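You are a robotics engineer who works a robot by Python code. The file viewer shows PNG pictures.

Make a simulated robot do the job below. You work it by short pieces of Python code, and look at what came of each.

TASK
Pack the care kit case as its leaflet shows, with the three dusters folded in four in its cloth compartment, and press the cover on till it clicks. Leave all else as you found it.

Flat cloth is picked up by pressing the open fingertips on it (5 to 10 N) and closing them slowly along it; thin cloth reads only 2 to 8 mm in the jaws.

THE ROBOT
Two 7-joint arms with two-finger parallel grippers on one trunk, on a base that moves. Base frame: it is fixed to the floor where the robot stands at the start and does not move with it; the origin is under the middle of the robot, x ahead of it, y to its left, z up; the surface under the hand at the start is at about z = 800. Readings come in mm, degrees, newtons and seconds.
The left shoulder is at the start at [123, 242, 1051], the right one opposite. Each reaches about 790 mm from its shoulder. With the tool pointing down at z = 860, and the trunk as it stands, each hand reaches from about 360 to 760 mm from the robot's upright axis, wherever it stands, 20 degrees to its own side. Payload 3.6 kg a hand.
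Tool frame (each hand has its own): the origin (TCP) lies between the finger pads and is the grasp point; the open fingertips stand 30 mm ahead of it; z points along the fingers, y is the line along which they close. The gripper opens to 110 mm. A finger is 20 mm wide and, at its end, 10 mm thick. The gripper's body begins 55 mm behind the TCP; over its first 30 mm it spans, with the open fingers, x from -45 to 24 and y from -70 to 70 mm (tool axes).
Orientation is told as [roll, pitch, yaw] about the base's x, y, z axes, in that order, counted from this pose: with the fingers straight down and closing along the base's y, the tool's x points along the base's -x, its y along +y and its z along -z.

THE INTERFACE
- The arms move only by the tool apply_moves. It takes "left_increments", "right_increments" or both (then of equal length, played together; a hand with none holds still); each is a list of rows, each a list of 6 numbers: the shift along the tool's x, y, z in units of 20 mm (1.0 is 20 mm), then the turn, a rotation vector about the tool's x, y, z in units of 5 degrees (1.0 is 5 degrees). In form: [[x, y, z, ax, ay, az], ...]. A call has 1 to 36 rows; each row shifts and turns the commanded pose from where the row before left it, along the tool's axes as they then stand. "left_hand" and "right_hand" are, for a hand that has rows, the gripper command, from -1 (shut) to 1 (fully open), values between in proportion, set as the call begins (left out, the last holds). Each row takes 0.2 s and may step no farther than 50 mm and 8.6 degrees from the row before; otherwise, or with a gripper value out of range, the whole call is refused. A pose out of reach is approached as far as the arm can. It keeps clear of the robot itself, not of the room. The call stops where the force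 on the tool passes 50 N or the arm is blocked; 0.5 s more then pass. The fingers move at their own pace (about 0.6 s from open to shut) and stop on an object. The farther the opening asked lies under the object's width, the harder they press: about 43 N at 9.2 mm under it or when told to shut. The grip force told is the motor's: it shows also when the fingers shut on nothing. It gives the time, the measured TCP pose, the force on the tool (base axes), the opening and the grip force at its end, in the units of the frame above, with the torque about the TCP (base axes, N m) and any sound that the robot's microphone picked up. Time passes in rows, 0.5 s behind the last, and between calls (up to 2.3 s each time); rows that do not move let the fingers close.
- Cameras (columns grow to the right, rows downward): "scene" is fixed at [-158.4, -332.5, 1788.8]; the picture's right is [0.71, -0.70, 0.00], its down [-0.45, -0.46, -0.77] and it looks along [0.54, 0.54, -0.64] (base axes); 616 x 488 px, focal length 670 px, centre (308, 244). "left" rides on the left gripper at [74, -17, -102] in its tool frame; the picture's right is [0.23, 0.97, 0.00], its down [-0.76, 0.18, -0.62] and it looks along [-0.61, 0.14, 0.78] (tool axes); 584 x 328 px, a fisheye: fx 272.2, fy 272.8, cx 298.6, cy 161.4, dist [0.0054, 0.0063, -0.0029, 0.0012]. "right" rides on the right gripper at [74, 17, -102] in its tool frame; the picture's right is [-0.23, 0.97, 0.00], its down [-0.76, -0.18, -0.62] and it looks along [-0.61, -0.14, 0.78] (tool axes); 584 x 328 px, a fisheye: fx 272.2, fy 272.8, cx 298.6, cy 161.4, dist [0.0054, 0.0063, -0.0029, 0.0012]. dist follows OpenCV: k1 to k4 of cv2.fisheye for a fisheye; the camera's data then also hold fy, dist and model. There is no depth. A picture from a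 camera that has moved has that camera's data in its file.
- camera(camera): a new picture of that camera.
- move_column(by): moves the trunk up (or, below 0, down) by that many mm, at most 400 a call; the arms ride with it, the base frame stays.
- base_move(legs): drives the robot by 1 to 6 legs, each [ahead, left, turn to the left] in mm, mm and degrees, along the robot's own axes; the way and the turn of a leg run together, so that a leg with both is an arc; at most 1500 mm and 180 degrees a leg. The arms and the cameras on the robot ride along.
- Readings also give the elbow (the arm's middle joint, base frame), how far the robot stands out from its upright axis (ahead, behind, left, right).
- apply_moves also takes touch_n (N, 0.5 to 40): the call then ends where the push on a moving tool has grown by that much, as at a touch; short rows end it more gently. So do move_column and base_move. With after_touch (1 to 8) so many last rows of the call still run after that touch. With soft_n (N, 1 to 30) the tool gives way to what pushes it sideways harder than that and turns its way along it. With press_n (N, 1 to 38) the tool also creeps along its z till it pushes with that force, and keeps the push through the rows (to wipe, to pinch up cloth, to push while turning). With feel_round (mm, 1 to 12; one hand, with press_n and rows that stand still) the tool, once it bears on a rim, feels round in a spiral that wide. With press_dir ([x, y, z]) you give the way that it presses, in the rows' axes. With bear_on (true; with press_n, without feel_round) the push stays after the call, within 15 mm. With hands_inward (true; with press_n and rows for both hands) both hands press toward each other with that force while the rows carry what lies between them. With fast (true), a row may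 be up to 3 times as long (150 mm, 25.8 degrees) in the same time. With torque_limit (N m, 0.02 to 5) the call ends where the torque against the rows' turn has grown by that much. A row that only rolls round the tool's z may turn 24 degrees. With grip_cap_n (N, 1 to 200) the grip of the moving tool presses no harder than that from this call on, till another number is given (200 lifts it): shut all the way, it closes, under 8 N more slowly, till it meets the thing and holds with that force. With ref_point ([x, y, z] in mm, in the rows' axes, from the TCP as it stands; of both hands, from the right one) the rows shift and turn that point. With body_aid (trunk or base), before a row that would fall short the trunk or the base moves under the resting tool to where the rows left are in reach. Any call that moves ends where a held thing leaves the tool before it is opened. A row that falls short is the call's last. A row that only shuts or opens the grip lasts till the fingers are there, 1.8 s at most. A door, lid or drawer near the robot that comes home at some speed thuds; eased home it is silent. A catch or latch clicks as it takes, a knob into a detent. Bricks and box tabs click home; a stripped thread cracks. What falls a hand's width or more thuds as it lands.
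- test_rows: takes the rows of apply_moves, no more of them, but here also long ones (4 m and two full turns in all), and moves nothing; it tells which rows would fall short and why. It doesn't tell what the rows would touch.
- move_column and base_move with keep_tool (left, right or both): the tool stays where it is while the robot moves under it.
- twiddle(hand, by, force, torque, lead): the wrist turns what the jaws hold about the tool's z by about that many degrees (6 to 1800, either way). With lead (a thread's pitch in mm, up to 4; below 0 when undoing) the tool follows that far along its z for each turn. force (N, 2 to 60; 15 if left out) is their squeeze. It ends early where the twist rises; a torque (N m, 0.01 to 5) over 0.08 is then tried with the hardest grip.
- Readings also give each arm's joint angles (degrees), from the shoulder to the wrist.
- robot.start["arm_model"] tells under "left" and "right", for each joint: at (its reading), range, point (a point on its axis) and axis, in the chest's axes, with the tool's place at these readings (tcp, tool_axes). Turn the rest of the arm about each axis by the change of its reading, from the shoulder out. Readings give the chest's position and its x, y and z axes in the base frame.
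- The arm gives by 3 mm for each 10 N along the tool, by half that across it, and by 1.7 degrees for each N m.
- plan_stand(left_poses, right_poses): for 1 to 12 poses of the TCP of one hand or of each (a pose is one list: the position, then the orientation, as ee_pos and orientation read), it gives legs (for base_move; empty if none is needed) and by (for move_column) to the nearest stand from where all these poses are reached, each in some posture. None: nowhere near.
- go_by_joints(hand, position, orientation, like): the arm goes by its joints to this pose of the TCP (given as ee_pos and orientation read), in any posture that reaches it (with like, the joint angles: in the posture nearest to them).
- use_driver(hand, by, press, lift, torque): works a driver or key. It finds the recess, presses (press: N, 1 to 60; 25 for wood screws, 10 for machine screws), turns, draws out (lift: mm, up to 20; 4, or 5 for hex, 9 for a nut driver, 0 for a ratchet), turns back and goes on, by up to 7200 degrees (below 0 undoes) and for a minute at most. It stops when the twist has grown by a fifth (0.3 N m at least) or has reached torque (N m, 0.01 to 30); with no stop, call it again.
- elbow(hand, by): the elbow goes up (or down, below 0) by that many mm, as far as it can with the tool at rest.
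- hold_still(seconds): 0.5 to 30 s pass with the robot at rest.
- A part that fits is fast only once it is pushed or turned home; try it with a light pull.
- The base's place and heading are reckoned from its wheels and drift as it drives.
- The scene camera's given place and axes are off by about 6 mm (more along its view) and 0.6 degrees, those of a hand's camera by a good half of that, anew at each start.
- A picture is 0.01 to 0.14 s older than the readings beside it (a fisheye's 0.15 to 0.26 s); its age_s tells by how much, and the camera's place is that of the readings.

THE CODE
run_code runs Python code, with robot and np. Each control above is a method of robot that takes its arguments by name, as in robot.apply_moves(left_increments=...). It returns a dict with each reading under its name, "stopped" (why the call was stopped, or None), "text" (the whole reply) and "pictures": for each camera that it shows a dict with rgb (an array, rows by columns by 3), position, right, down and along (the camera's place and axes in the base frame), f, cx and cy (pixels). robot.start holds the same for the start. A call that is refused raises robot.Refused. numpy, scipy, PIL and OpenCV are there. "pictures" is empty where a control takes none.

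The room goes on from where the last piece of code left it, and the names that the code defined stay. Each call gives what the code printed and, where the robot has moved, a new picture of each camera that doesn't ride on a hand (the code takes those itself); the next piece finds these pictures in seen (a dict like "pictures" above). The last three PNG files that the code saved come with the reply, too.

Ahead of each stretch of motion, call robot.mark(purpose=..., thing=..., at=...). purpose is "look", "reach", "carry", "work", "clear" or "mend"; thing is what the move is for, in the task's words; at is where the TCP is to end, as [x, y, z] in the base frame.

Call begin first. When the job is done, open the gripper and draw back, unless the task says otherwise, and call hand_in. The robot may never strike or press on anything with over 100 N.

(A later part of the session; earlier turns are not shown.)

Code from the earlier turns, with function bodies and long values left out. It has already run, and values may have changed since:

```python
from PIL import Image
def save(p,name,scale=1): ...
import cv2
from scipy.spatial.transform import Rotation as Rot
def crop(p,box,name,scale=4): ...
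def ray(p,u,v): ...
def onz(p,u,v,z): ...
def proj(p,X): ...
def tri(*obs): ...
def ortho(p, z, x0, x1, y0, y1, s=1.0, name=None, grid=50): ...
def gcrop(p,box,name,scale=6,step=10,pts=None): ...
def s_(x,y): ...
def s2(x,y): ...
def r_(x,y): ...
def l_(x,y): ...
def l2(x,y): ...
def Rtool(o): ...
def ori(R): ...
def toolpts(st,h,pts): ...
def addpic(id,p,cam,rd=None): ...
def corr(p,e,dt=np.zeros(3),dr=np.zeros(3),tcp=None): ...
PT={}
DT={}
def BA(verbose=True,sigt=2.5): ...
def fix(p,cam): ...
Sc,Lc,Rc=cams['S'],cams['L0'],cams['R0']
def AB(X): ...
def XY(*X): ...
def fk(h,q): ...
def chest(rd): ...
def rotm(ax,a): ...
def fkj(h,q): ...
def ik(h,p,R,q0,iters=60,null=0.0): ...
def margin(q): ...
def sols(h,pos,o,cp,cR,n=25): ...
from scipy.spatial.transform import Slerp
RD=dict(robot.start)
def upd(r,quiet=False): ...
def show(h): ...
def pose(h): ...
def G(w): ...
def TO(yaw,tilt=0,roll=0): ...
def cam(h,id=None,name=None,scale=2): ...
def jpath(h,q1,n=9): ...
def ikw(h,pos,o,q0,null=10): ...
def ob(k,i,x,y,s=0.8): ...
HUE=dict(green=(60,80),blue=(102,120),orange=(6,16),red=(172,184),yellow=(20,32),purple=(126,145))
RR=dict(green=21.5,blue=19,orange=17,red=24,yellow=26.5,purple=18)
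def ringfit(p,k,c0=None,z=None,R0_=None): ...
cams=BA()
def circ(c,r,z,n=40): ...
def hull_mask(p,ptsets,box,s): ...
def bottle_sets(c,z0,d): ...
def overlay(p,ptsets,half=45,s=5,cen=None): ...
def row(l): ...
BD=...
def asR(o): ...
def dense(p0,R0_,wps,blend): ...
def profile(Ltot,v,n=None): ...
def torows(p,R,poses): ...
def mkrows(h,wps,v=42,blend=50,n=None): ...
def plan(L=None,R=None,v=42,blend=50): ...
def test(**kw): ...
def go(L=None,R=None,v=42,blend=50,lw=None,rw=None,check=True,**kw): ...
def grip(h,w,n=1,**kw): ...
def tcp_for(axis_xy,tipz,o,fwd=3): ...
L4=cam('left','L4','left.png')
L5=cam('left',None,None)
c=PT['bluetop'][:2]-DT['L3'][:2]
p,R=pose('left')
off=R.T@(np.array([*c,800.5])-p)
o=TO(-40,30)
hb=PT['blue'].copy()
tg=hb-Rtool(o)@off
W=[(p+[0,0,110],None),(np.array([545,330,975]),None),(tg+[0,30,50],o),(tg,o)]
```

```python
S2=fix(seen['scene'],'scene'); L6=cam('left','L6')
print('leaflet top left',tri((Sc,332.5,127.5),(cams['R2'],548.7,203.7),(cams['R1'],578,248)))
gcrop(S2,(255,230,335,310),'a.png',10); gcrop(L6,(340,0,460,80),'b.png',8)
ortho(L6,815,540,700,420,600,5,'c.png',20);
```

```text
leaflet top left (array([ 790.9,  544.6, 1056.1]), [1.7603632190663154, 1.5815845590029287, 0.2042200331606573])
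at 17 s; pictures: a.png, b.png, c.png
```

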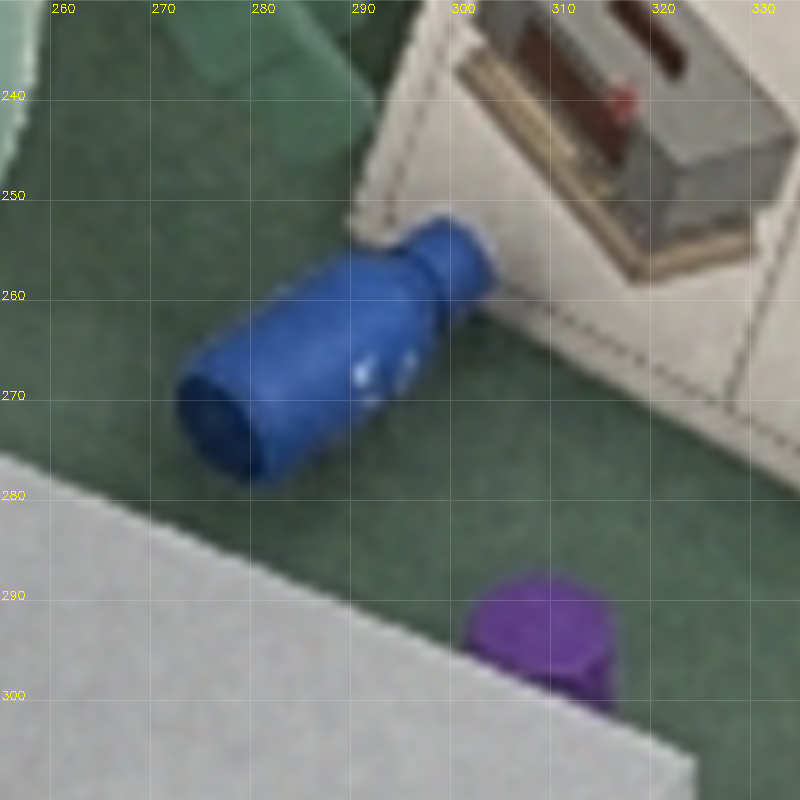

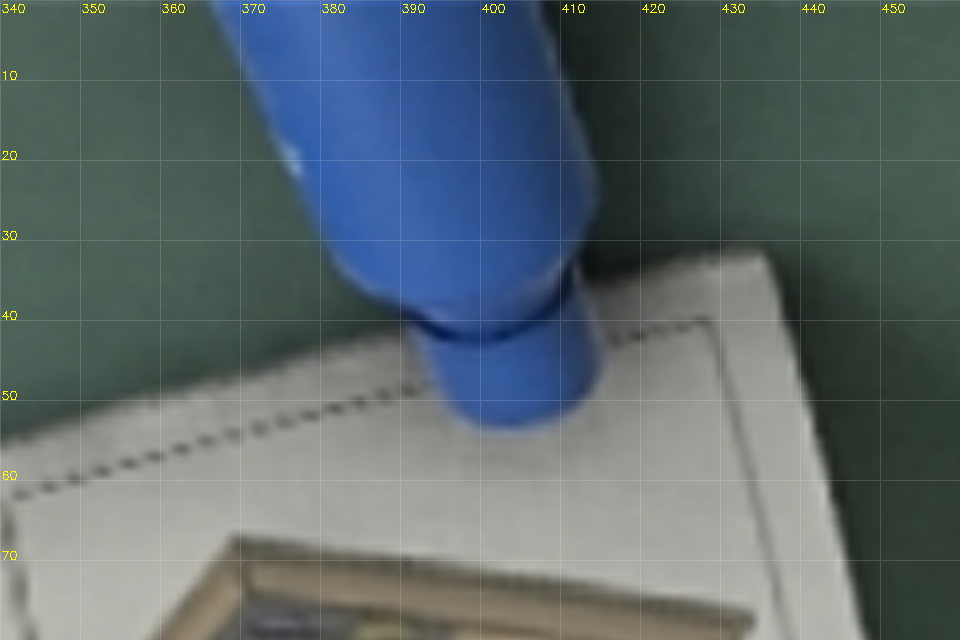

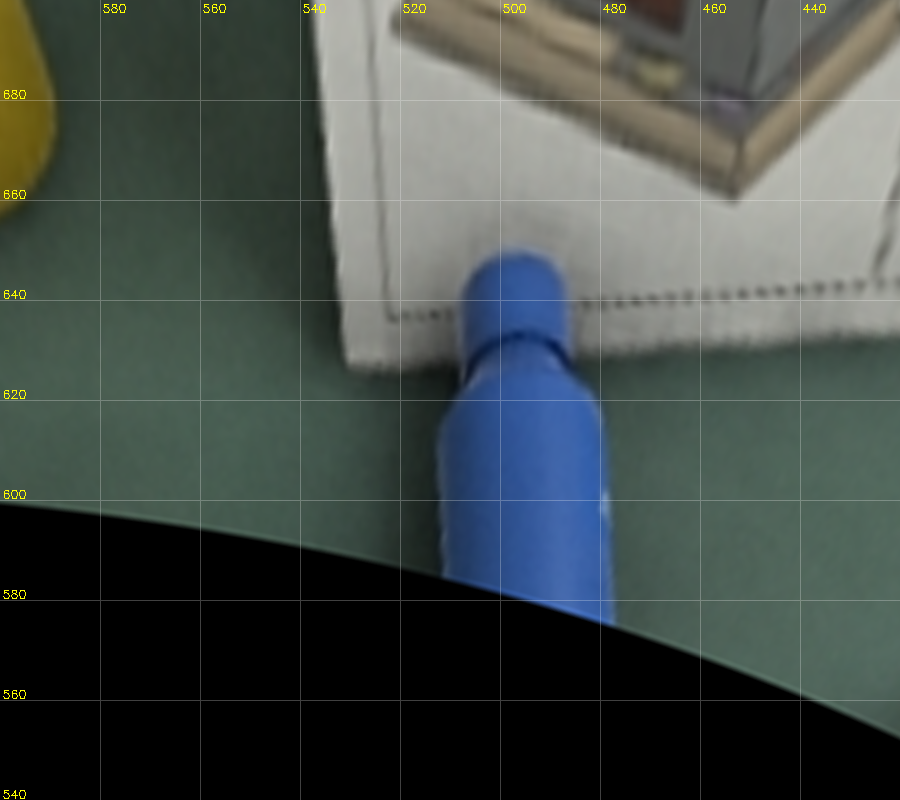

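```python
def bottle_sets_ax(b,ax,d):
    ax=np.array(ax,float); ax/=np.linalg.norm(ax)
    Q=Rot.align_vectors([ax],[[0,0,1]])[0].as_matrix()
    return [b+s@Q.T for s in bottle_sets([0,0],0,d)]
def colorscore(p,k):
    hsv=cv2.cvtColor(p['rgb'],cv2.COLOR_RGB2HSV).astype(float); h,s,v=hsv[...,0],hsv[...,1],hsv[...,2]
    lo,hi=HUE[k]; hh=np.where(h<lo-5,h+180,h) if k=='red' else h
    return ((hh>=lo)&(hh<=hi)&(s>(135 if k=='green' else 90))).astype(np.float32)
BD['blue']['h']=75
b=onz(S2,276.8,272.5,814.5); print(b)
t=np.array([644.,497.5,817]); ax=t-b; print(np.linalg.norm(ax),ax/np.linalg.norm(ax)*100)
sets=bottle_sets_ax(b,ax,BD['blue'])
Image.fromarray(np.hstack([overlay(S2,sets,45,6),overlay(L6,sets,45,6)])).save('a.png')
ql=RD['left_joint angles']; qr=RD['right_joint angles']
for pos,o in[([585,494,833],TO(2,0)),([560,420,980],TO(-20,40)),([480,170,1040],TO(-60,90)),([500,170,1040],TO(-45,90)),([520,200,1020],TO(-40,90))]:
    print(pos,o,ikw('left',pos,o,ql))
for pos,o in[([510,150,1085],TO(40,0)),([530,180,1065],TO(40,0)),([530,180,1065],TO(30,15)),([541,-54,862],TO(10,0))]:
    print(pos,o,ikw('right',pos,o,qr))
```

```text
[558.5 488.8 814.5]
86.0180854101615 [99.4 10.2  2.9]
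[585, 494, 833] [0, 0, 2] (array([  73.2,   47.9,  -70.9,   77.6,  104.8, -102.2,   61.3]), np.float64(0.0), 59, array([ 318.6,  601.7, 1057.9]))
[560, 420, 980] [0, -40, -20] (array([ 66.4,  66.1, -55.8, 121.5,  80.6, -76.5,  55.3]), np.float64(0.0), 23, array([ 242.3,  664.1, 1084.8]))
[480, 170, 1040] [0, -90, -60] (array([ 40.8,  40.7, -47.6, 130.9,  44.3, -26.4,  22.4]), np.float64(0.0), 13, array([254.3, 575.8, 948. ]))
[500, 170, 1040] [0, -90, -45] (array([ 36.7,  32.8, -46.4, 133.2,  17.6, -42.6,  47. ]), np.float64(0.0), 11, array([250.1, 539.8, 917.7]))
[520, 200, 1020] [0, -90, -40] (array([ 32.4,  34.6, -42.9, 130.7,  12.4, -38.8,  48. ]), np.float64(0.0), 13, array([230.6, 549.5, 913.3]))
[510, 150, 1085] [0, 0, 40] (array([ 116.7,    9.8,  -89.5,   84. ,  144.9, -116.7,   74. ]), np.float64(0.0), 19, array([ 408.5, -119.1, 1242.2]))
[530, 180, 1065] [0, 0, 40] (array([ 112. ,    3.2,  -87.5,   74.6,  140.7, -118.5,   72.2]), np.float64(0.0), 23, array([ 415.3,  -83.3, 1218.8]))
[530, 180, 1065] [0, -15, 30] (array([ 110.8,   10.4,  -85.6,   90.7,  121.9, -104.9,   84. ]), np.float64(0.0), 33, array([ 415.5, -122.7, 1212.6]))
[541, -54, 862] [0, 0, 10] (array([  83.3,   40.3,  -84.8,   96. ,  108.9, -103.4,   77.9]), np.float64(0.0), 48, array([ 355.4, -274.4, 1080.9]))
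at 17 s; pictures: a.png
```

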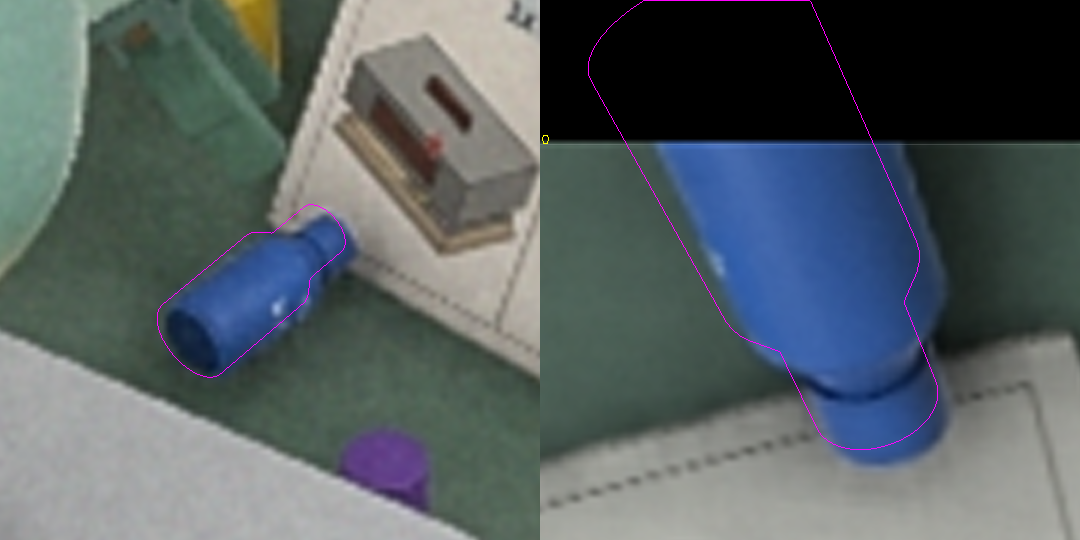

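```python
robot.mark(purpose='mend',thing='blue bottle',at=[578,494,833])
go(L=[([578,494,895],TO(2,0))],lw=60)
L7=cam('left','L7','left.png')
ortho(L7,815,520,680,420,580,5,'c.png',20);
```

```text
t 19.4 stopped: None
  | left joints allow a turn about the tool's z of: [250.0, -110.0]
left pos [578.0, 494.0, 895.2] ori [0.1, -0.1, 1.9] F [-0.3, -0.4, -0.1] w 60.0 gf 0.0 
   q [78.4, 51.2, -69.4, 84.3, 112.9, -112.2, 69.1] elb [315.1, 615.0, 1083.2]
at 19 s; pictures: scene, left.png, c.png
```

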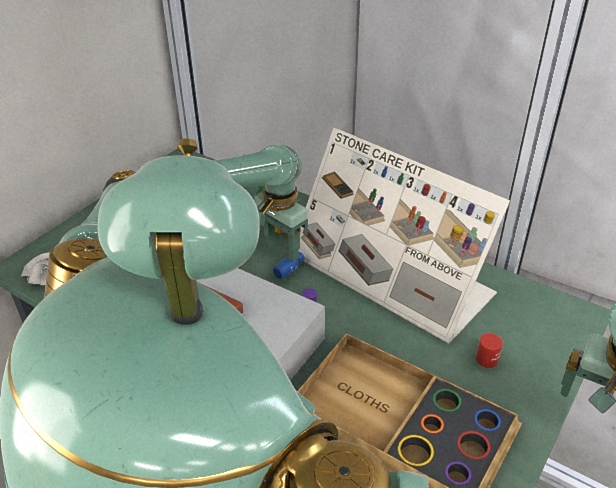

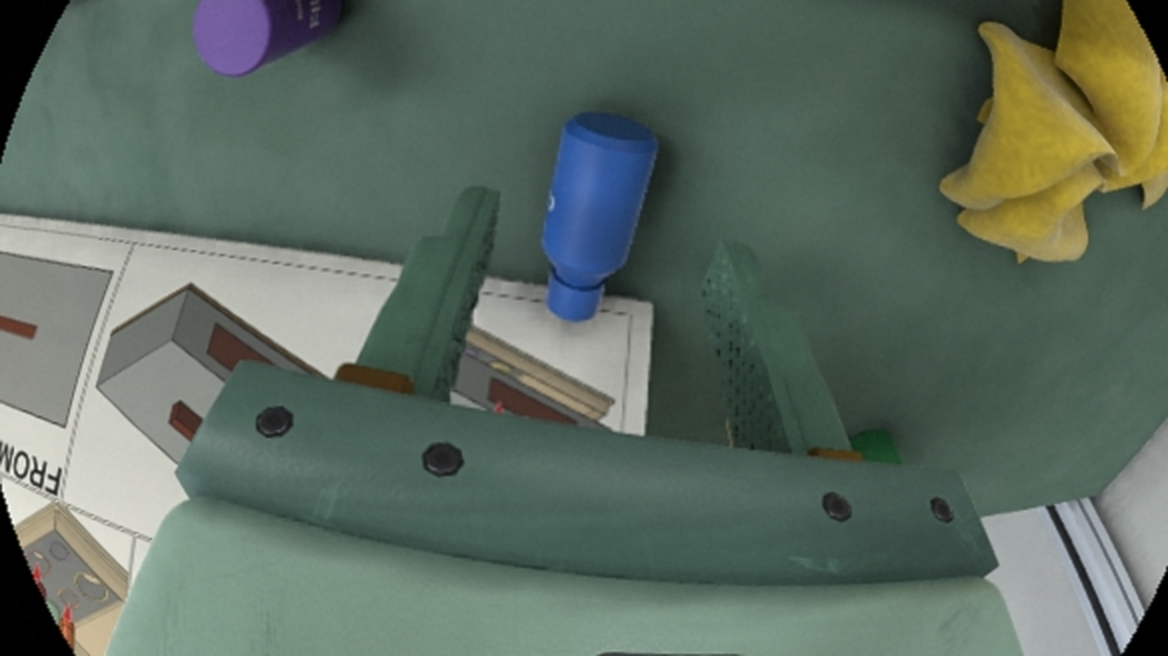

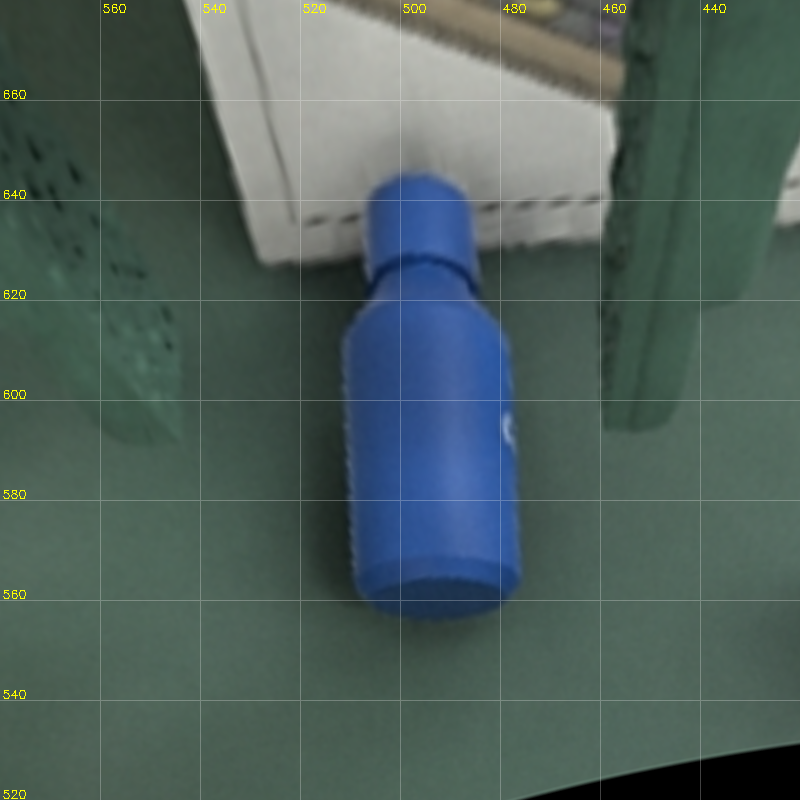

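```python
BD['blue'].update(h=77,hb=50,hs=59)
robot.mark(purpose='mend',thing='blue bottle',at=[574,493.6,833])
go(L=[([574,493.6,833],TO(2.6,0))],v=22)
grip('left',0,3)
L8=cam('left',None,'left.png')
ql=RD['left_joint angles']; qr=RD['right_joint angles']
for pos,o in[([520,140,1060],TO(-55,90)),([540,150,1060],TO(-55,90)),([560,170,1040],TO(-50,90))]:
    print(pos,o,ikw('left',pos,o,ql))
```

```text
t 20.8 stopped: None
  | left joints allow a turn about the tool's z of: [240.0, -110.0]
left pos [574.5, 493.8, 832.3] ori [0.1, 0.2, 2.5] F [0.0, -0.4, 0.1] w 60.0 gf 0.1 
   q [71.3, 49.4, -69.2, 81.1, 104.6, -103.5, 64.0] elb [310.8, 607.9, 1053.9]
t 21.8 stopped: None
  | left joints allow a turn about the tool's z of: [240.0, -110.0]
left pos [573.3, 493.9, 832.6] ori [-0.1, 0.1, 2.5] F [0.3, 0.3, 1.7] w 31.5 gf 43.0 
   q [71.2, 49.6, -69.1, 81.4, 104.6, -103.3, 63.9] elb [308.8, 608.9, 1055.0]
[520, 140, 1060] [0, -90, -55] (array([ 51.4,  34.1, -54.1, 124.9,  29.8, -32.6,  41.7]), np.float64(0.0), 19, array([301.3, 544.3, 960.6]))
[540, 150, 1060] [0, -90, -55] (array([ 52.9,  35.1, -53.4, 121.3,  34.8, -28.9,  36.4]), np.float64(0.0), 23, array([304.5, 549.1, 967.8]))
[560, 170, 1040] [0, -90, -50] (array([ 49.8,  35.8, -52.2, 118.9,  26.8, -27.2,  40.6]), np.float64(0.0), 25, array([293. , 552.9, 959.7]))
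at 22 s; pictures: scene, left.png
```

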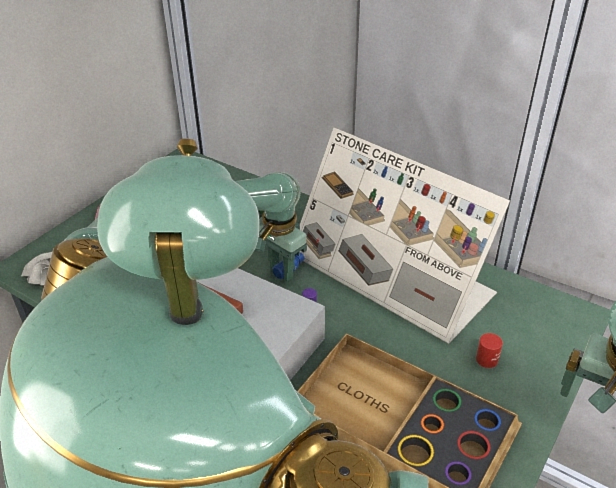

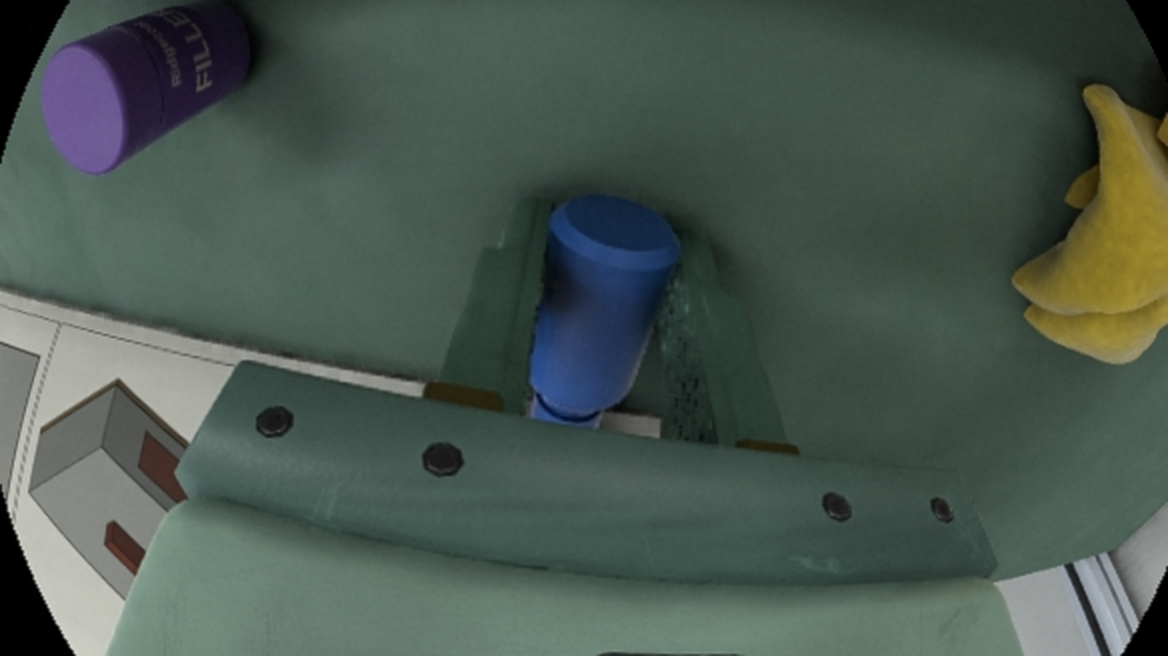

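```python
offL=np.array([13.,0,16.5])
def handover(pl,ol,tipH=29,yawR=20):
    Rl=Rtool(ol); b=np.array(pl)+Rl@offL; ax=-Rl[:,0]
    Q=Rot.align_vectors([ax],[[0,0,1]])[0].as_matrix()
    Rr_=Q@Rtool(TO(yawR,0)); return b,ax,b+ax*(tipH+30),Rr_
for pl,ol in[([520,150,1040],TO(-70,70)),([500,150,1040],TO(-70,65)),([500,150,1020],TO(-70,60))]:
    b,ax,pr,Rr_=handover(pl,ol)
    print(ikw('left',pl,ol,ql)); print('   ',pr,ori(Rr_),ikw('right',pr+ax*60,ori(Rr_),qr))
pl,ol=[500,150,1030],TO(-70,65)
b,ax,pr,Rr_=handover(pl,ol)
p,R=pose('left')
WL=[(p+[-25,0,90],None),([520,350,1020],TO(-30,30)),(pl,ol)]; WR=[([540,-60,1110],None),(pr+ax*65,Rr_)]
test(L=WL,R=WR,v=36)
```

```text
(array([ 62.1,  36.5, -53.4, 117.8,  84.6, -49.9,   8.9]), np.float64(0.0), 26, array([ 328.5,  555.6, 1004. ]))
    [ 530.7  120.6 1077.6] [20.  0. 20.] (array([ 110.7,   21.5,  -76. ,   80.1,  151.5, -117.5,   83.6]), np.float64(0.0), 12, array([ 402.9, -182.6, 1215.1]))
(array([ 64.5,  37.1, -54.8, 122. ,  83.5, -56.7,  17.8]), np.float64(0.0), 22, array([ 333. ,  558.3, 1013.9]))
    [ 511.8  117.7 1074.7] [25.  0. 20.] (array([ 107.2,   26.1,  -72.9,   86.6,  151.1, -113.6,   83.6]), np.float64(0.0), 13, array([ 397.8, -206.6, 1197.9]))
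(array([ 65.2,  36.3, -56.7, 120.9,  84.2, -61.3,  19.5]), np.float64(0.0), 23, array([ 336.5,  553.9, 1014.4]))
    [ 512.8  115.  1051.6] [30.  0. 20.] (array([ 100.2,   28.6,  -68.8,   88.6,  148. , -110.7,   80.2]), np.float64(0.0), 16, array([ 395.4, -220.2, 1164.2]))
20 rows: every row is in reach
at 22 s; pictures: scene
```

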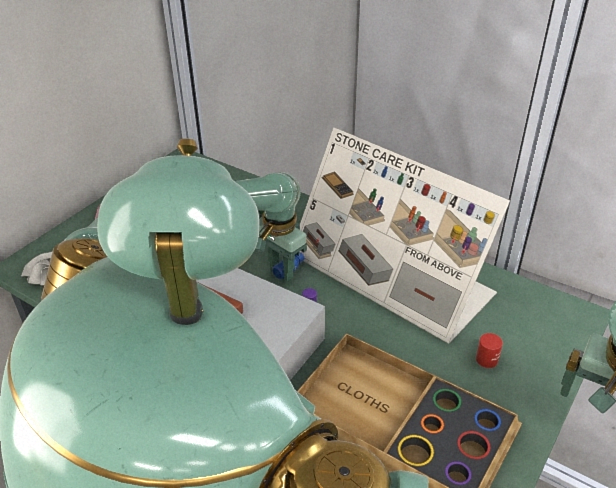

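```python
pl,ol=[500,140,1020],TO(-70,65)
b,ax,pr,Rr_=handover(pl,ol,29,30)
WL=[(p+[-25,0,90],None),([520,350,1010],TO(-30,30)),(pl,ol)]; WR=[([540,-70,1100],None),(pr+ax*65,Rr_)]
robot.mark(purpose='mend',thing='blue bottle',at=pl)
go(L=WL,R=WR,v=36,rw=58)
R9=cam('right'); L9=cam('left')
pL,RL=pose('left'); b=pL+RL@offL; ax=-RL[:,0]; sets=bottle_sets_ax(b,ax,BD['blue'])
save(R9,'right.png',2)
Image.fromarray(np.hstack([overlay(R9,sets,70,5),overlay(L9,sets,70,5)])).save('a.png')
```

```text
t 26.3 stopped: None
  | left joints allow a turn about the tool's z of: [350.0, -160.0]
  | right joints allow a turn about the tool's z of: [120.0, -280.0]
left pos [500.8, 139.6, 1020.6] ori [0.2, -65.1, -69.8] F [2.6, -2.0, -1.8] w 31.5 gf 42.8 
   q [59.0, 33.4, -52.2, 121.0, 79.8, -59.2, 16.8] elb [327.0, 542.0, 987.2]
right pos [521.0, 82.1, 1113.4] ori [24.5, -4.1, 29.0] F [-0.1, -0.2, -0.2] w 58.2 gf 0.0 
   q [103.4, 27.7, -70.1, 88.7, 149.2, -115.4, 74.5] elb [396.0, -215.0, 1180.0]
at 26 s; pictures: scene, right.png, a.png
```

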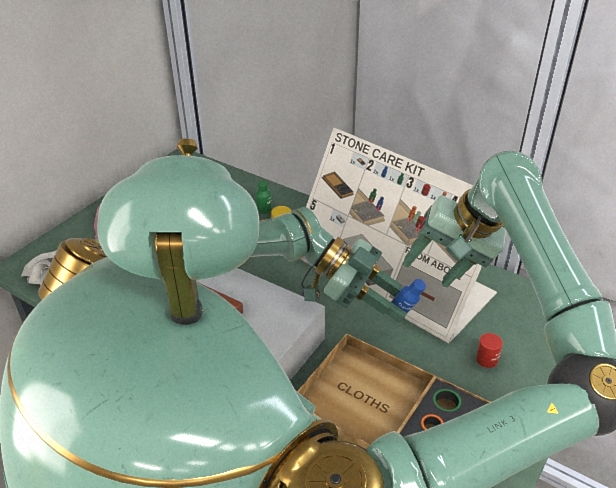

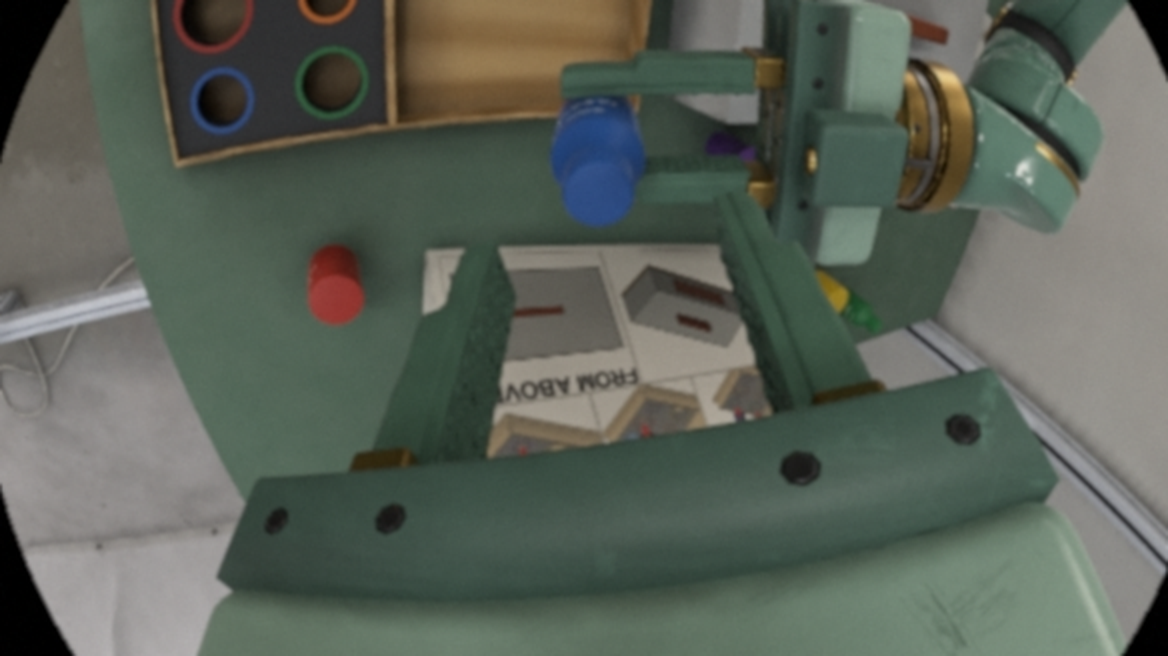

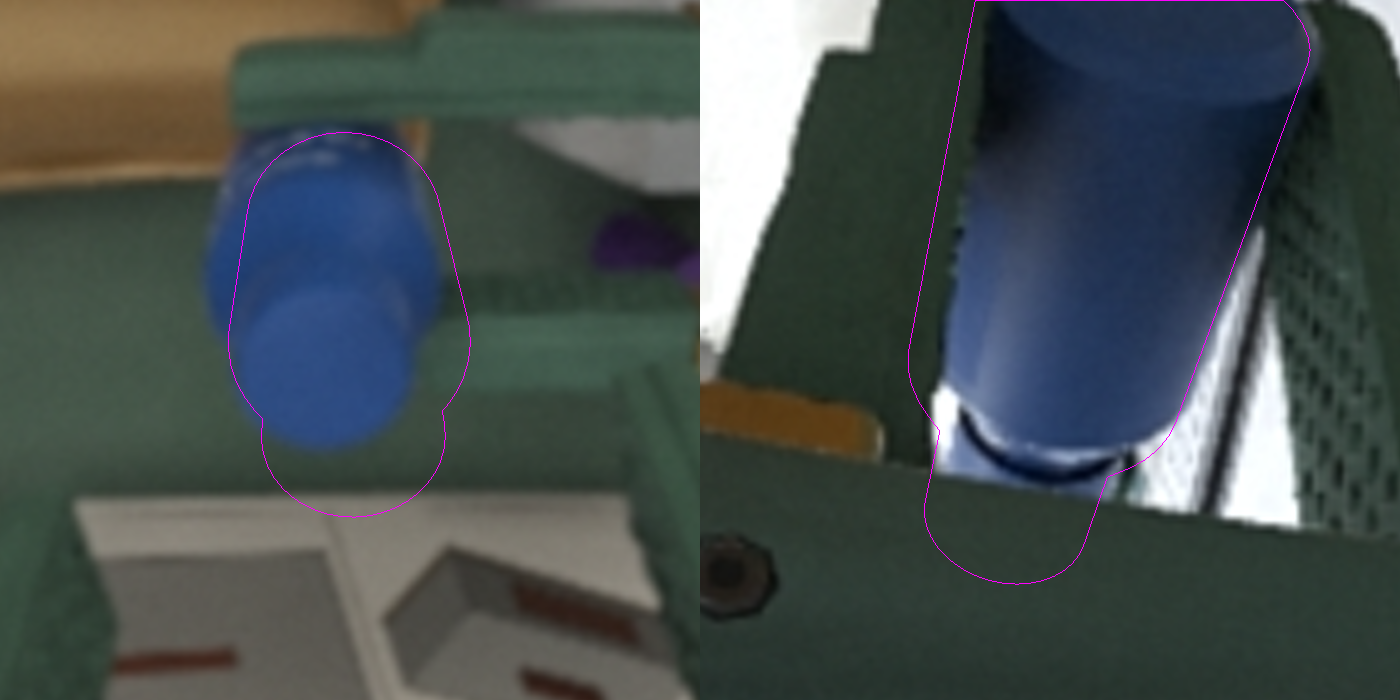

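```python
from scipy.optimize import minimize
def silfit(p,k,b0,ax0,dofs,ignore=None,sig=None,score=None):
    # dofs: list of 6-vectors (dpos,dax) directions
    sc=colorscore(p,k) if score is None else score
    cen=proj(p,np.vstack(bottle_sets_ax(b0,ax0,BD[k]))); lo=np.maximum(cen.min(0)-25,0).round(); hi=np.minimum(cen.max(0)+25,[583,327]).round()
    box=np.array([lo[0],lo[1],hi[0],hi[1]]); s=3
    M=np.array([[s,0,-box[0]*s],[0,s,-box[1]*s]],float); W,H=int((box[2]-box[0])*s),int((box[3]-box[1])*s)
    T=cv2.warpAffine(sc,M,(W,H)); Wt=np.ones_like(T) if ignore is None else 1-cv2.warpAffine(ignore.astype(np.float32),M,(W,H))
    D=np.array(dofs,float)
    def par(x): d=x@D; return b0+d[:3],ax0+d[3:]
    def cost(x):
        m=hull_mask(p,bottle_sets_ax(*par(x),BD[k]),box,s)/255.
        return (Wt*(m-T)**2).sum()/s/s+(0 if sig is None else ((x/np.array(sig))**2).sum()*3)
    n=len(D); o=minimize(cost,np.zeros(n),method='Nelder-Mead',options=dict(initial_simplex=np.vstack([np.zeros(n),3*np.eye(n)]),xatol=.05,fatol=.1,maxfev=600))
    return (*par(o.x),o.x,o.fun)
pR,RR_=pose('right')
q=R9; 
bb,aa,x,f=silfit(R9,'blue',b,ax,[[*RR_[:,0],0,0,0],[*RR_[:,1],0,0,0],[*RR_[:,2],0,0,0]],sig=[5,5,3])
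print(x,f, RR_.T@(bb-pR))
lt=pL+np.array([[-10,-15.7,30],[-10,-25.7,30],[-10,15.7,30],[-10,25.7,30],[-10,-25.7,12]])@RL.T+(bb-b)
Image.fromarray(np.hstack([overlay(R9,bottle_sets_ax(bb,aa,BD['blue']),70,5),gcrop(R9,(240,0,380,140),None,5,pts=proj(R9,lt))])).save('a.png')
```

```text
[ 2.5 -3.  12.7] 222.6784884312637 [  1.7  -3.3 135.5]
at 26 s; pictures: a.png
```

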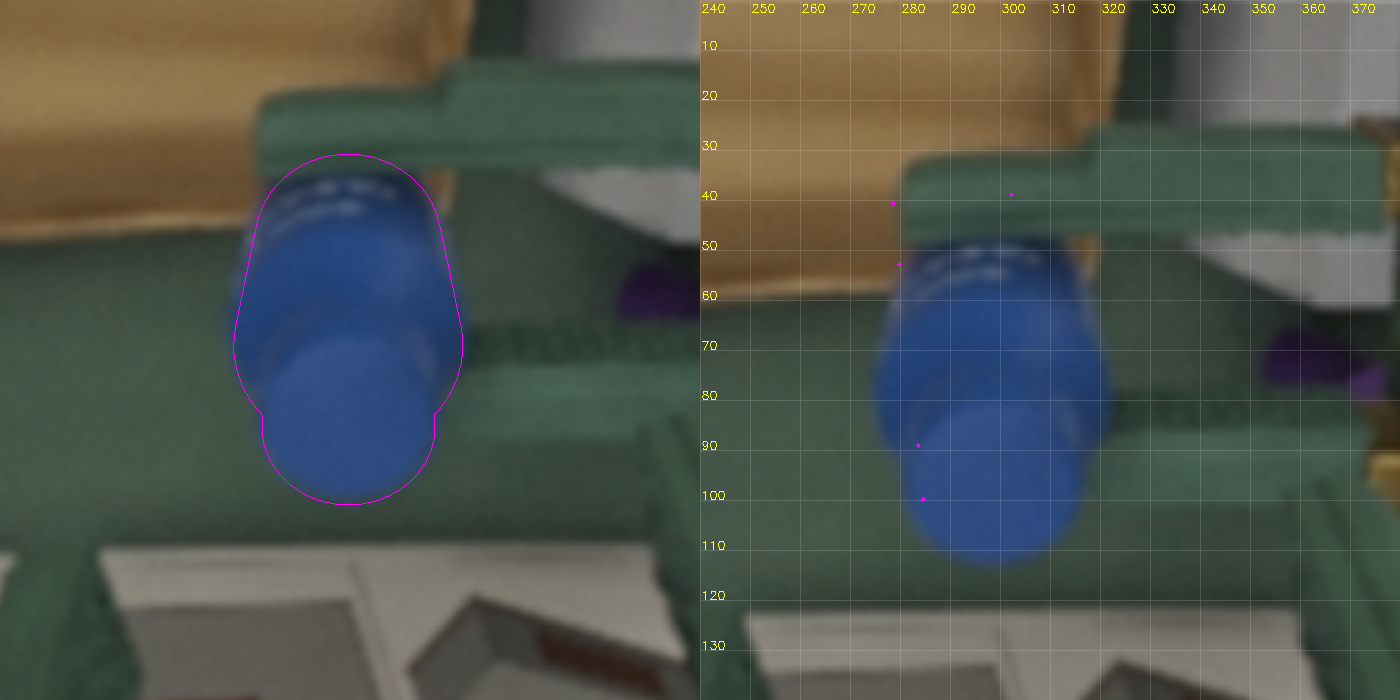

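```python
capuv=(298.2,96.3); d=ray(R9,*capuv); zt=(RR_.T@(b+ax*77-pR))[2]
c=R9['position']; t=(zt-(RR_.T@(c-pR))[2])/(RR_.T@d)[2]; top=c+t*d; print(RR_.T@(top-pR))
tg=top-ax*(77-29-30-8)
robot.mark(purpose='mend',thing='blue bottle',at=list(tg))
go(R=[(tg,None)],v=20)
R10=cam('right',None,'right.png'); L10=cam('left',None,'left.png')
```

```text
[ 9.  -1.9 45.8]
t 28.0 stopped: None
  | right joints allow a turn about the tool's z of: [130.0, -280.0]
right pos [506.1, 97.8, 1061.5] ori [24.5, -4.1, 29.1] F [0.1, 0.2, -0.1] w 58.2 gf 0.1 
   q [96.0, 27.8, -69.3, 95.4, 140.3, -110.1, 75.0] elb [397.0, -216.0, 1142.0]
at 28 s; pictures: scene, right.png, left.png
```

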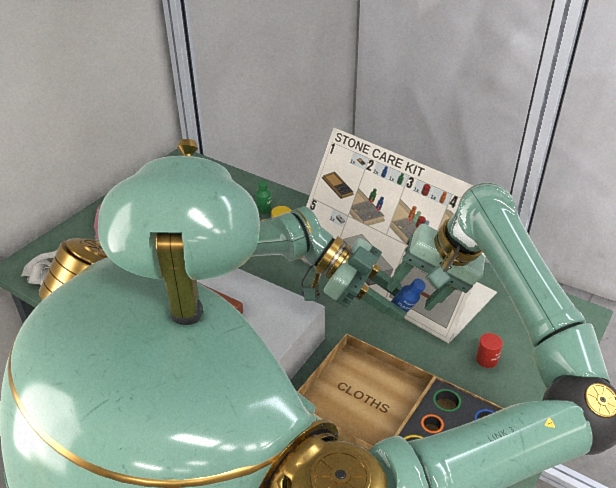

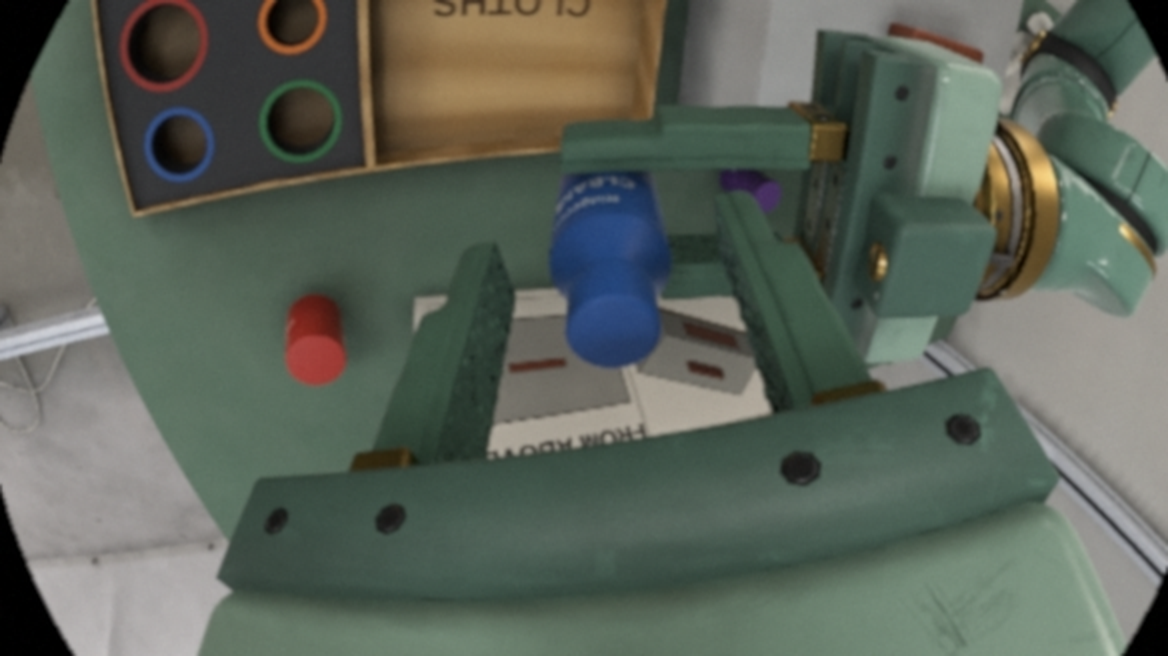

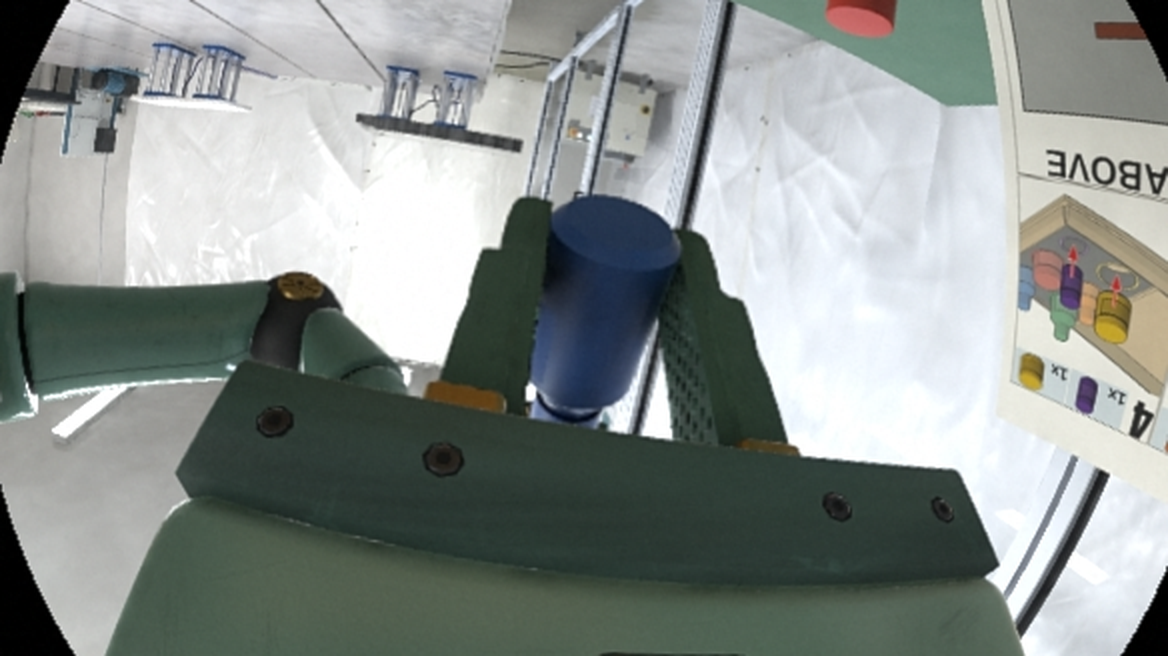

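```python
pR,RR_=pose('right')
X,e=tri((R9,*capuv),(R10,305.8,164.5)); print(RR_.T@(X-pR),e)
X,e=tri((R9,280.6,48.8),(R10,281,85)); print(RR_.T@(X-pR),e)
X,e=tri((R9,377.5,46.5),(R10,404.5,82)); print(RR_.T@(X-pR),e)
sets=bottle_sets_ax(top-77*ax,ax,BD['blue'])
Image.fromarray(np.hstack([overlay(R10,sets,70,5),gcrop(R10,(240,40,400,180),None,5,pts=proj(R10,pR+np.array([[x,y,30] for x in(-10,10) for y in(-29.1,29.1)])@RR_.T))])).save('a.png')
```

```text
[-4.8 -1.1  0.9] [0.3444830992133564, 0.34494096113613193]
[ 12.7 -11.2  59.5] [0.4852003200615042, 0.4851454102851344]
[-0.9 65.2 59.6] [0.23157662356077566, 0.23150291496928949]
at 28 s; pictures: a.png
```

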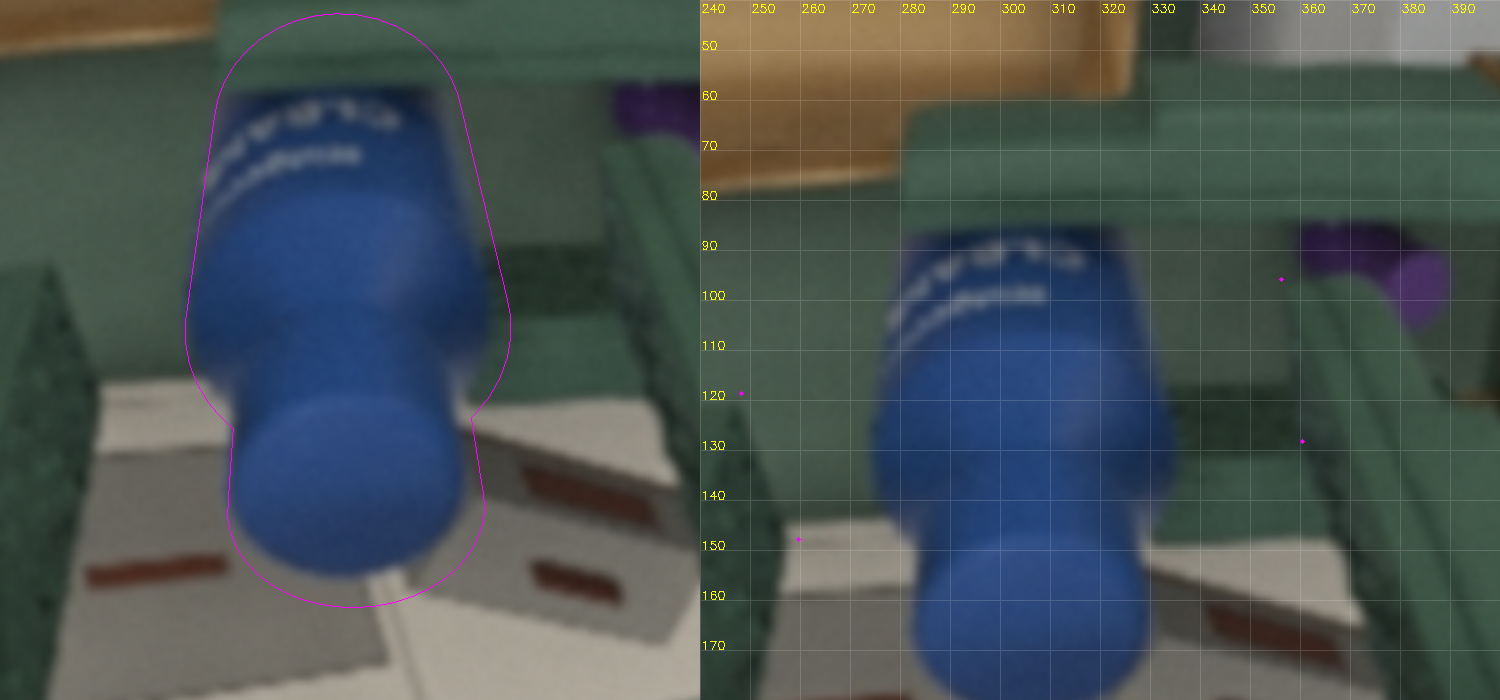

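```python
tg=pR+RR_@np.array([-4.3,-1.3,17.5])
go(R=[(tg,None)],v=10)
grip('right',0,3); show('left')
R11=cam('right',None,'right.png'); L11=cam('left',None,'left.png')
```

```text
t 29.0 stopped: None
  | right joints allow a turn about the tool's z of: [130.0, -280.0]
right pos [507.4, 105.9, 1045.8] ori [24.4, -4.1, 29.1] F [-0.2, -0.1, -0.2] w 58.2 gf 0.0 
   q [94.1, 26.7, -69.7, 95.2, 137.5, -108.6, 74.2] elb [399.0, -210.2, 1132.0]
t 30.2 stopped: None
  | right joints allow a turn about the tool's z of: [130.0, -280.0]
right pos [507.8, 105.8, 1046.1] ori [24.6, -4.1, 28.7] F [1.8, 1.5, -0.2] w 31.5 gf 42.5 
   q [94.1, 26.8, -69.7, 95.2, 137.4, -108.4, 74.5] elb [399.0, -210.2, 1132.0]
left pos [501.5, 139.9, 1020.1] ori [0.3, -65.0, -70.3] F [0.5, -3.6, -1.3] w 31.5 gf 42.7 
   q [59.3, 33.5, -52.2, 120.8, 80.6, -59.1, 16.2] elb [328.2, 542.0, 986.9]
at 30 s; pictures: scene, right.png, left.png
```

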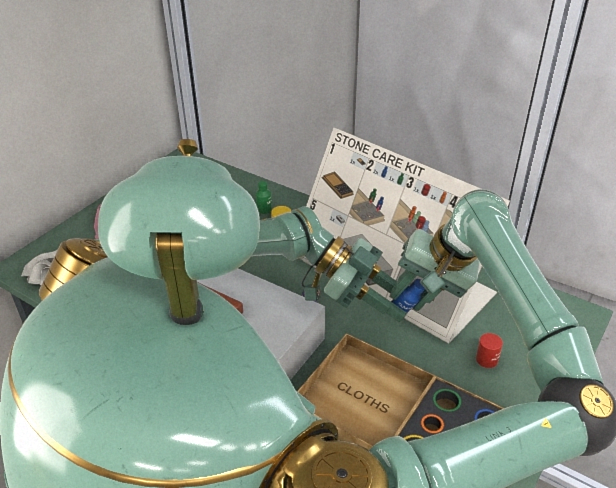

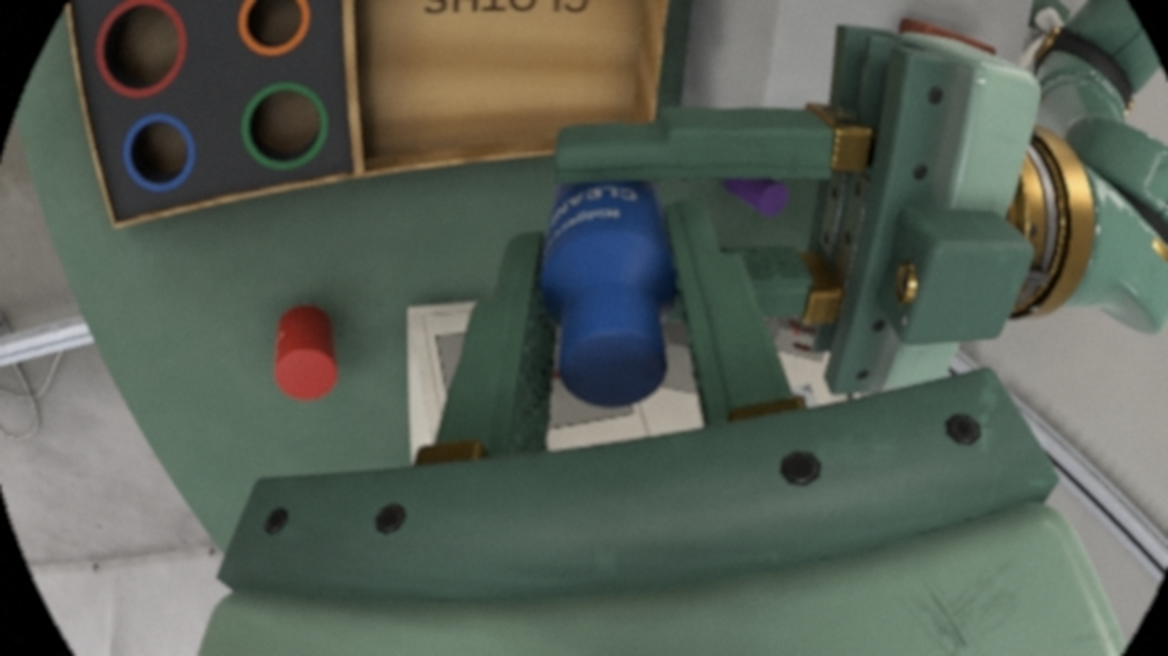

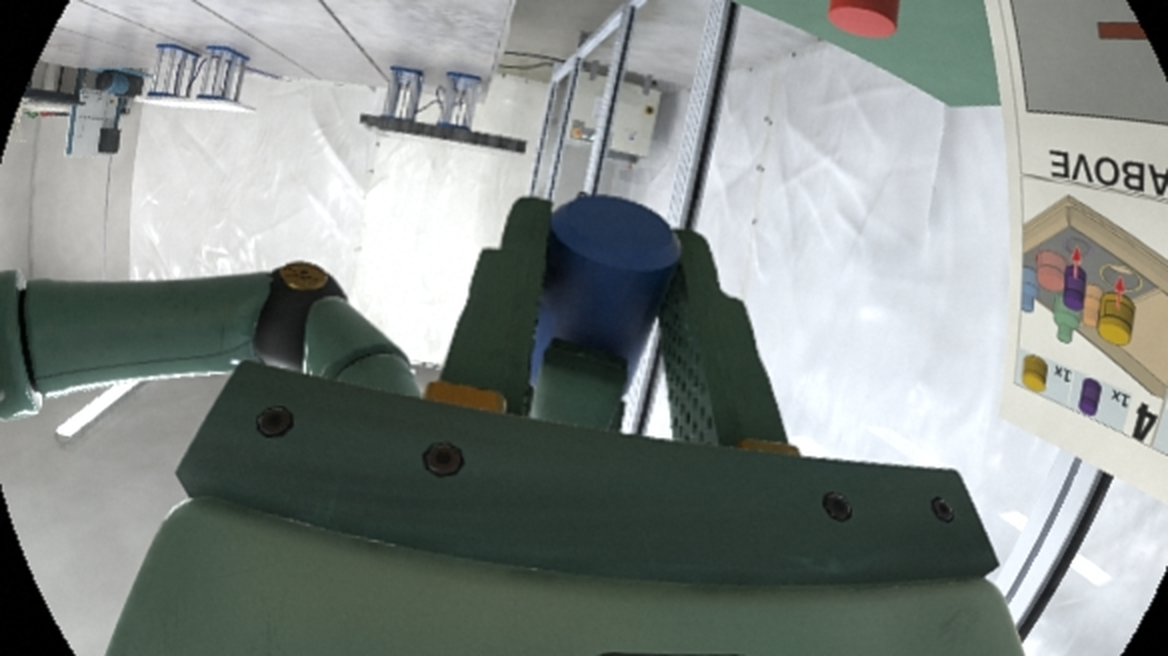

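```python
pL,RL=pose('left'); d=RL.T@ray(L11,292,171.5); c=RL.T@(L11['position']-pL); print('right tip above bottom',13-(c+d*(0.5-c[2])/d[2])[0])
ogr=TO(27,38); tgr=tcp_for(PT['greentop'][:2]+[1,2],800+24,ogr,fwd=7); print(tgr)
robot.mark(purpose='clear',thing='blue bottle',at=list(pL-RL[:,2]*50))
grip('left',62,1)
pR,RR_=pose('right')
tb=np.array([PT['blue'][0],PT['blue'][1],828+22+61])
WL=[(pL-RL[:,2]*70,None),([520,420,1030],TO(-10,50)),(tgr-Rtool(ogr)[:,2]*75+[0,0,25],ogr)]
WR=[(pR+[0,0,0.01],None),([530,20,1000],TO(18,0,8)),(tb+[0,0,30],TO(10,0)),(tb,None)]
a=plan(WL,WR,38); n=len(a['left_increments'])
a['right_increments']=[[0.]*6]*3+mkrows('right',WR[1:],n=n-3)
print(n,robot.test_rows(**a)['text'])
```

```text
right tip above bottom 23.046768763242255
[702.8 696.7 847.6]
t 31.0 stopped: None
  | left joints allow a turn about the tool's z of: [350.0, -160.0]
left pos [501.7, 140.2, 1020.1] ori [0.2, -65.0, -70.2] F [2.3, -1.9, -1.0] w 62.4 gf 0.1 
   q [59.3, 33.5, -52.2, 120.8, 80.7, -59.1, 16.1] elb [328.0, 541.8, 988.1]
22 every row is in reach
at 31 s; pictures: scene
```

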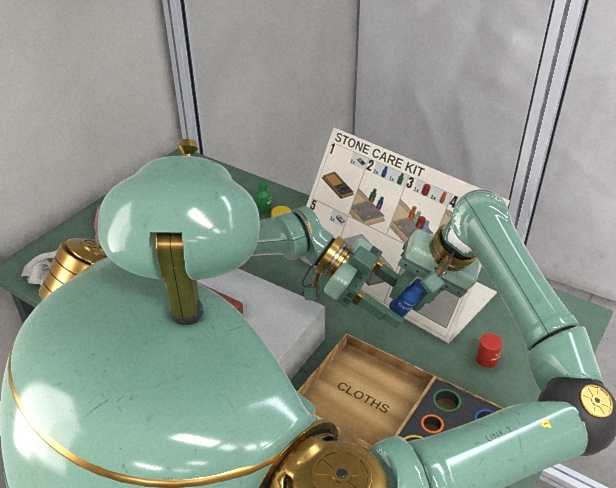

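```python
robot.mark(purpose='carry',thing='blue bottle',at=[float(tb[0]),float(tb[1]),860])
upd(robot.apply_moves(**a)); show('left'); show('right')
R12=cam('right',None,'right.png'); L12=cam('left',None,'left.png')
pR,RR_=pose('right')
b0=pR+RR_@[0,0,58]; 
bb,aa,x,f=silfit(R12,'blue',b0,-RR_[:,2],[[*RR_[:,0],0,0,0],[*RR_[:,1],0,0,0],[*RR_[:,2],0,0,0]],sig=[5,5,5])
print(RR_.T@(bb-pR),f)
for k in RR: print(k,ringfit(R12,k))
Image.fromarray(overlay(R12,bottle_sets_ax(bb,aa,BD['blue']),90,5)).save('a.png')
```

```text
t 35.8 stopped: None
  | left joints allow a turn about the tool's z of: [240.0, -230.0]
  | right joints allow a turn about the tool's z of: [100.0, -280.0]
left pos [659.9, 676.3, 931.4] ori [-0.3, -37.7, 27.3] F [-0.2, -0.1, -0.9] w 62.4 gf 0.0 
   q [61.5, 57.2, -42.0, 76.0, 67.3, -79.8, 61.6] elb [267.8, 641.2, 1054.2]
right pos [541.4, -53.7, 910.2] ori [0.3, 0.0, 10.1] F [0.1, 0.1, -0.1] w 31.5 gf 42.8 
   q [87.4, 41.2, -81.9, 98.3, 116.5, -110.6, 81.9] elb [356.9, -277.9, 1100.9]
[-0.2 -1.2 60.7] 1120.2177267328095
green (array([521.5,  17.9, 828.2]), np.float64(22.034518277113804), 60, np.float64(0.05324822425194581))
blue (array([535.7, -54.4, 828.1]), np.float64(19.58391216715441), 41, np.float64(0.1881644590813328))
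orange None
red (array([478.9, -65.6, 828.3]), np.float64(24.199690031973212), 29, np.float64(0.027114563926235027))
yellow None
purple None
at 36 s; pictures: scene, right.png, left.png, a.png
```

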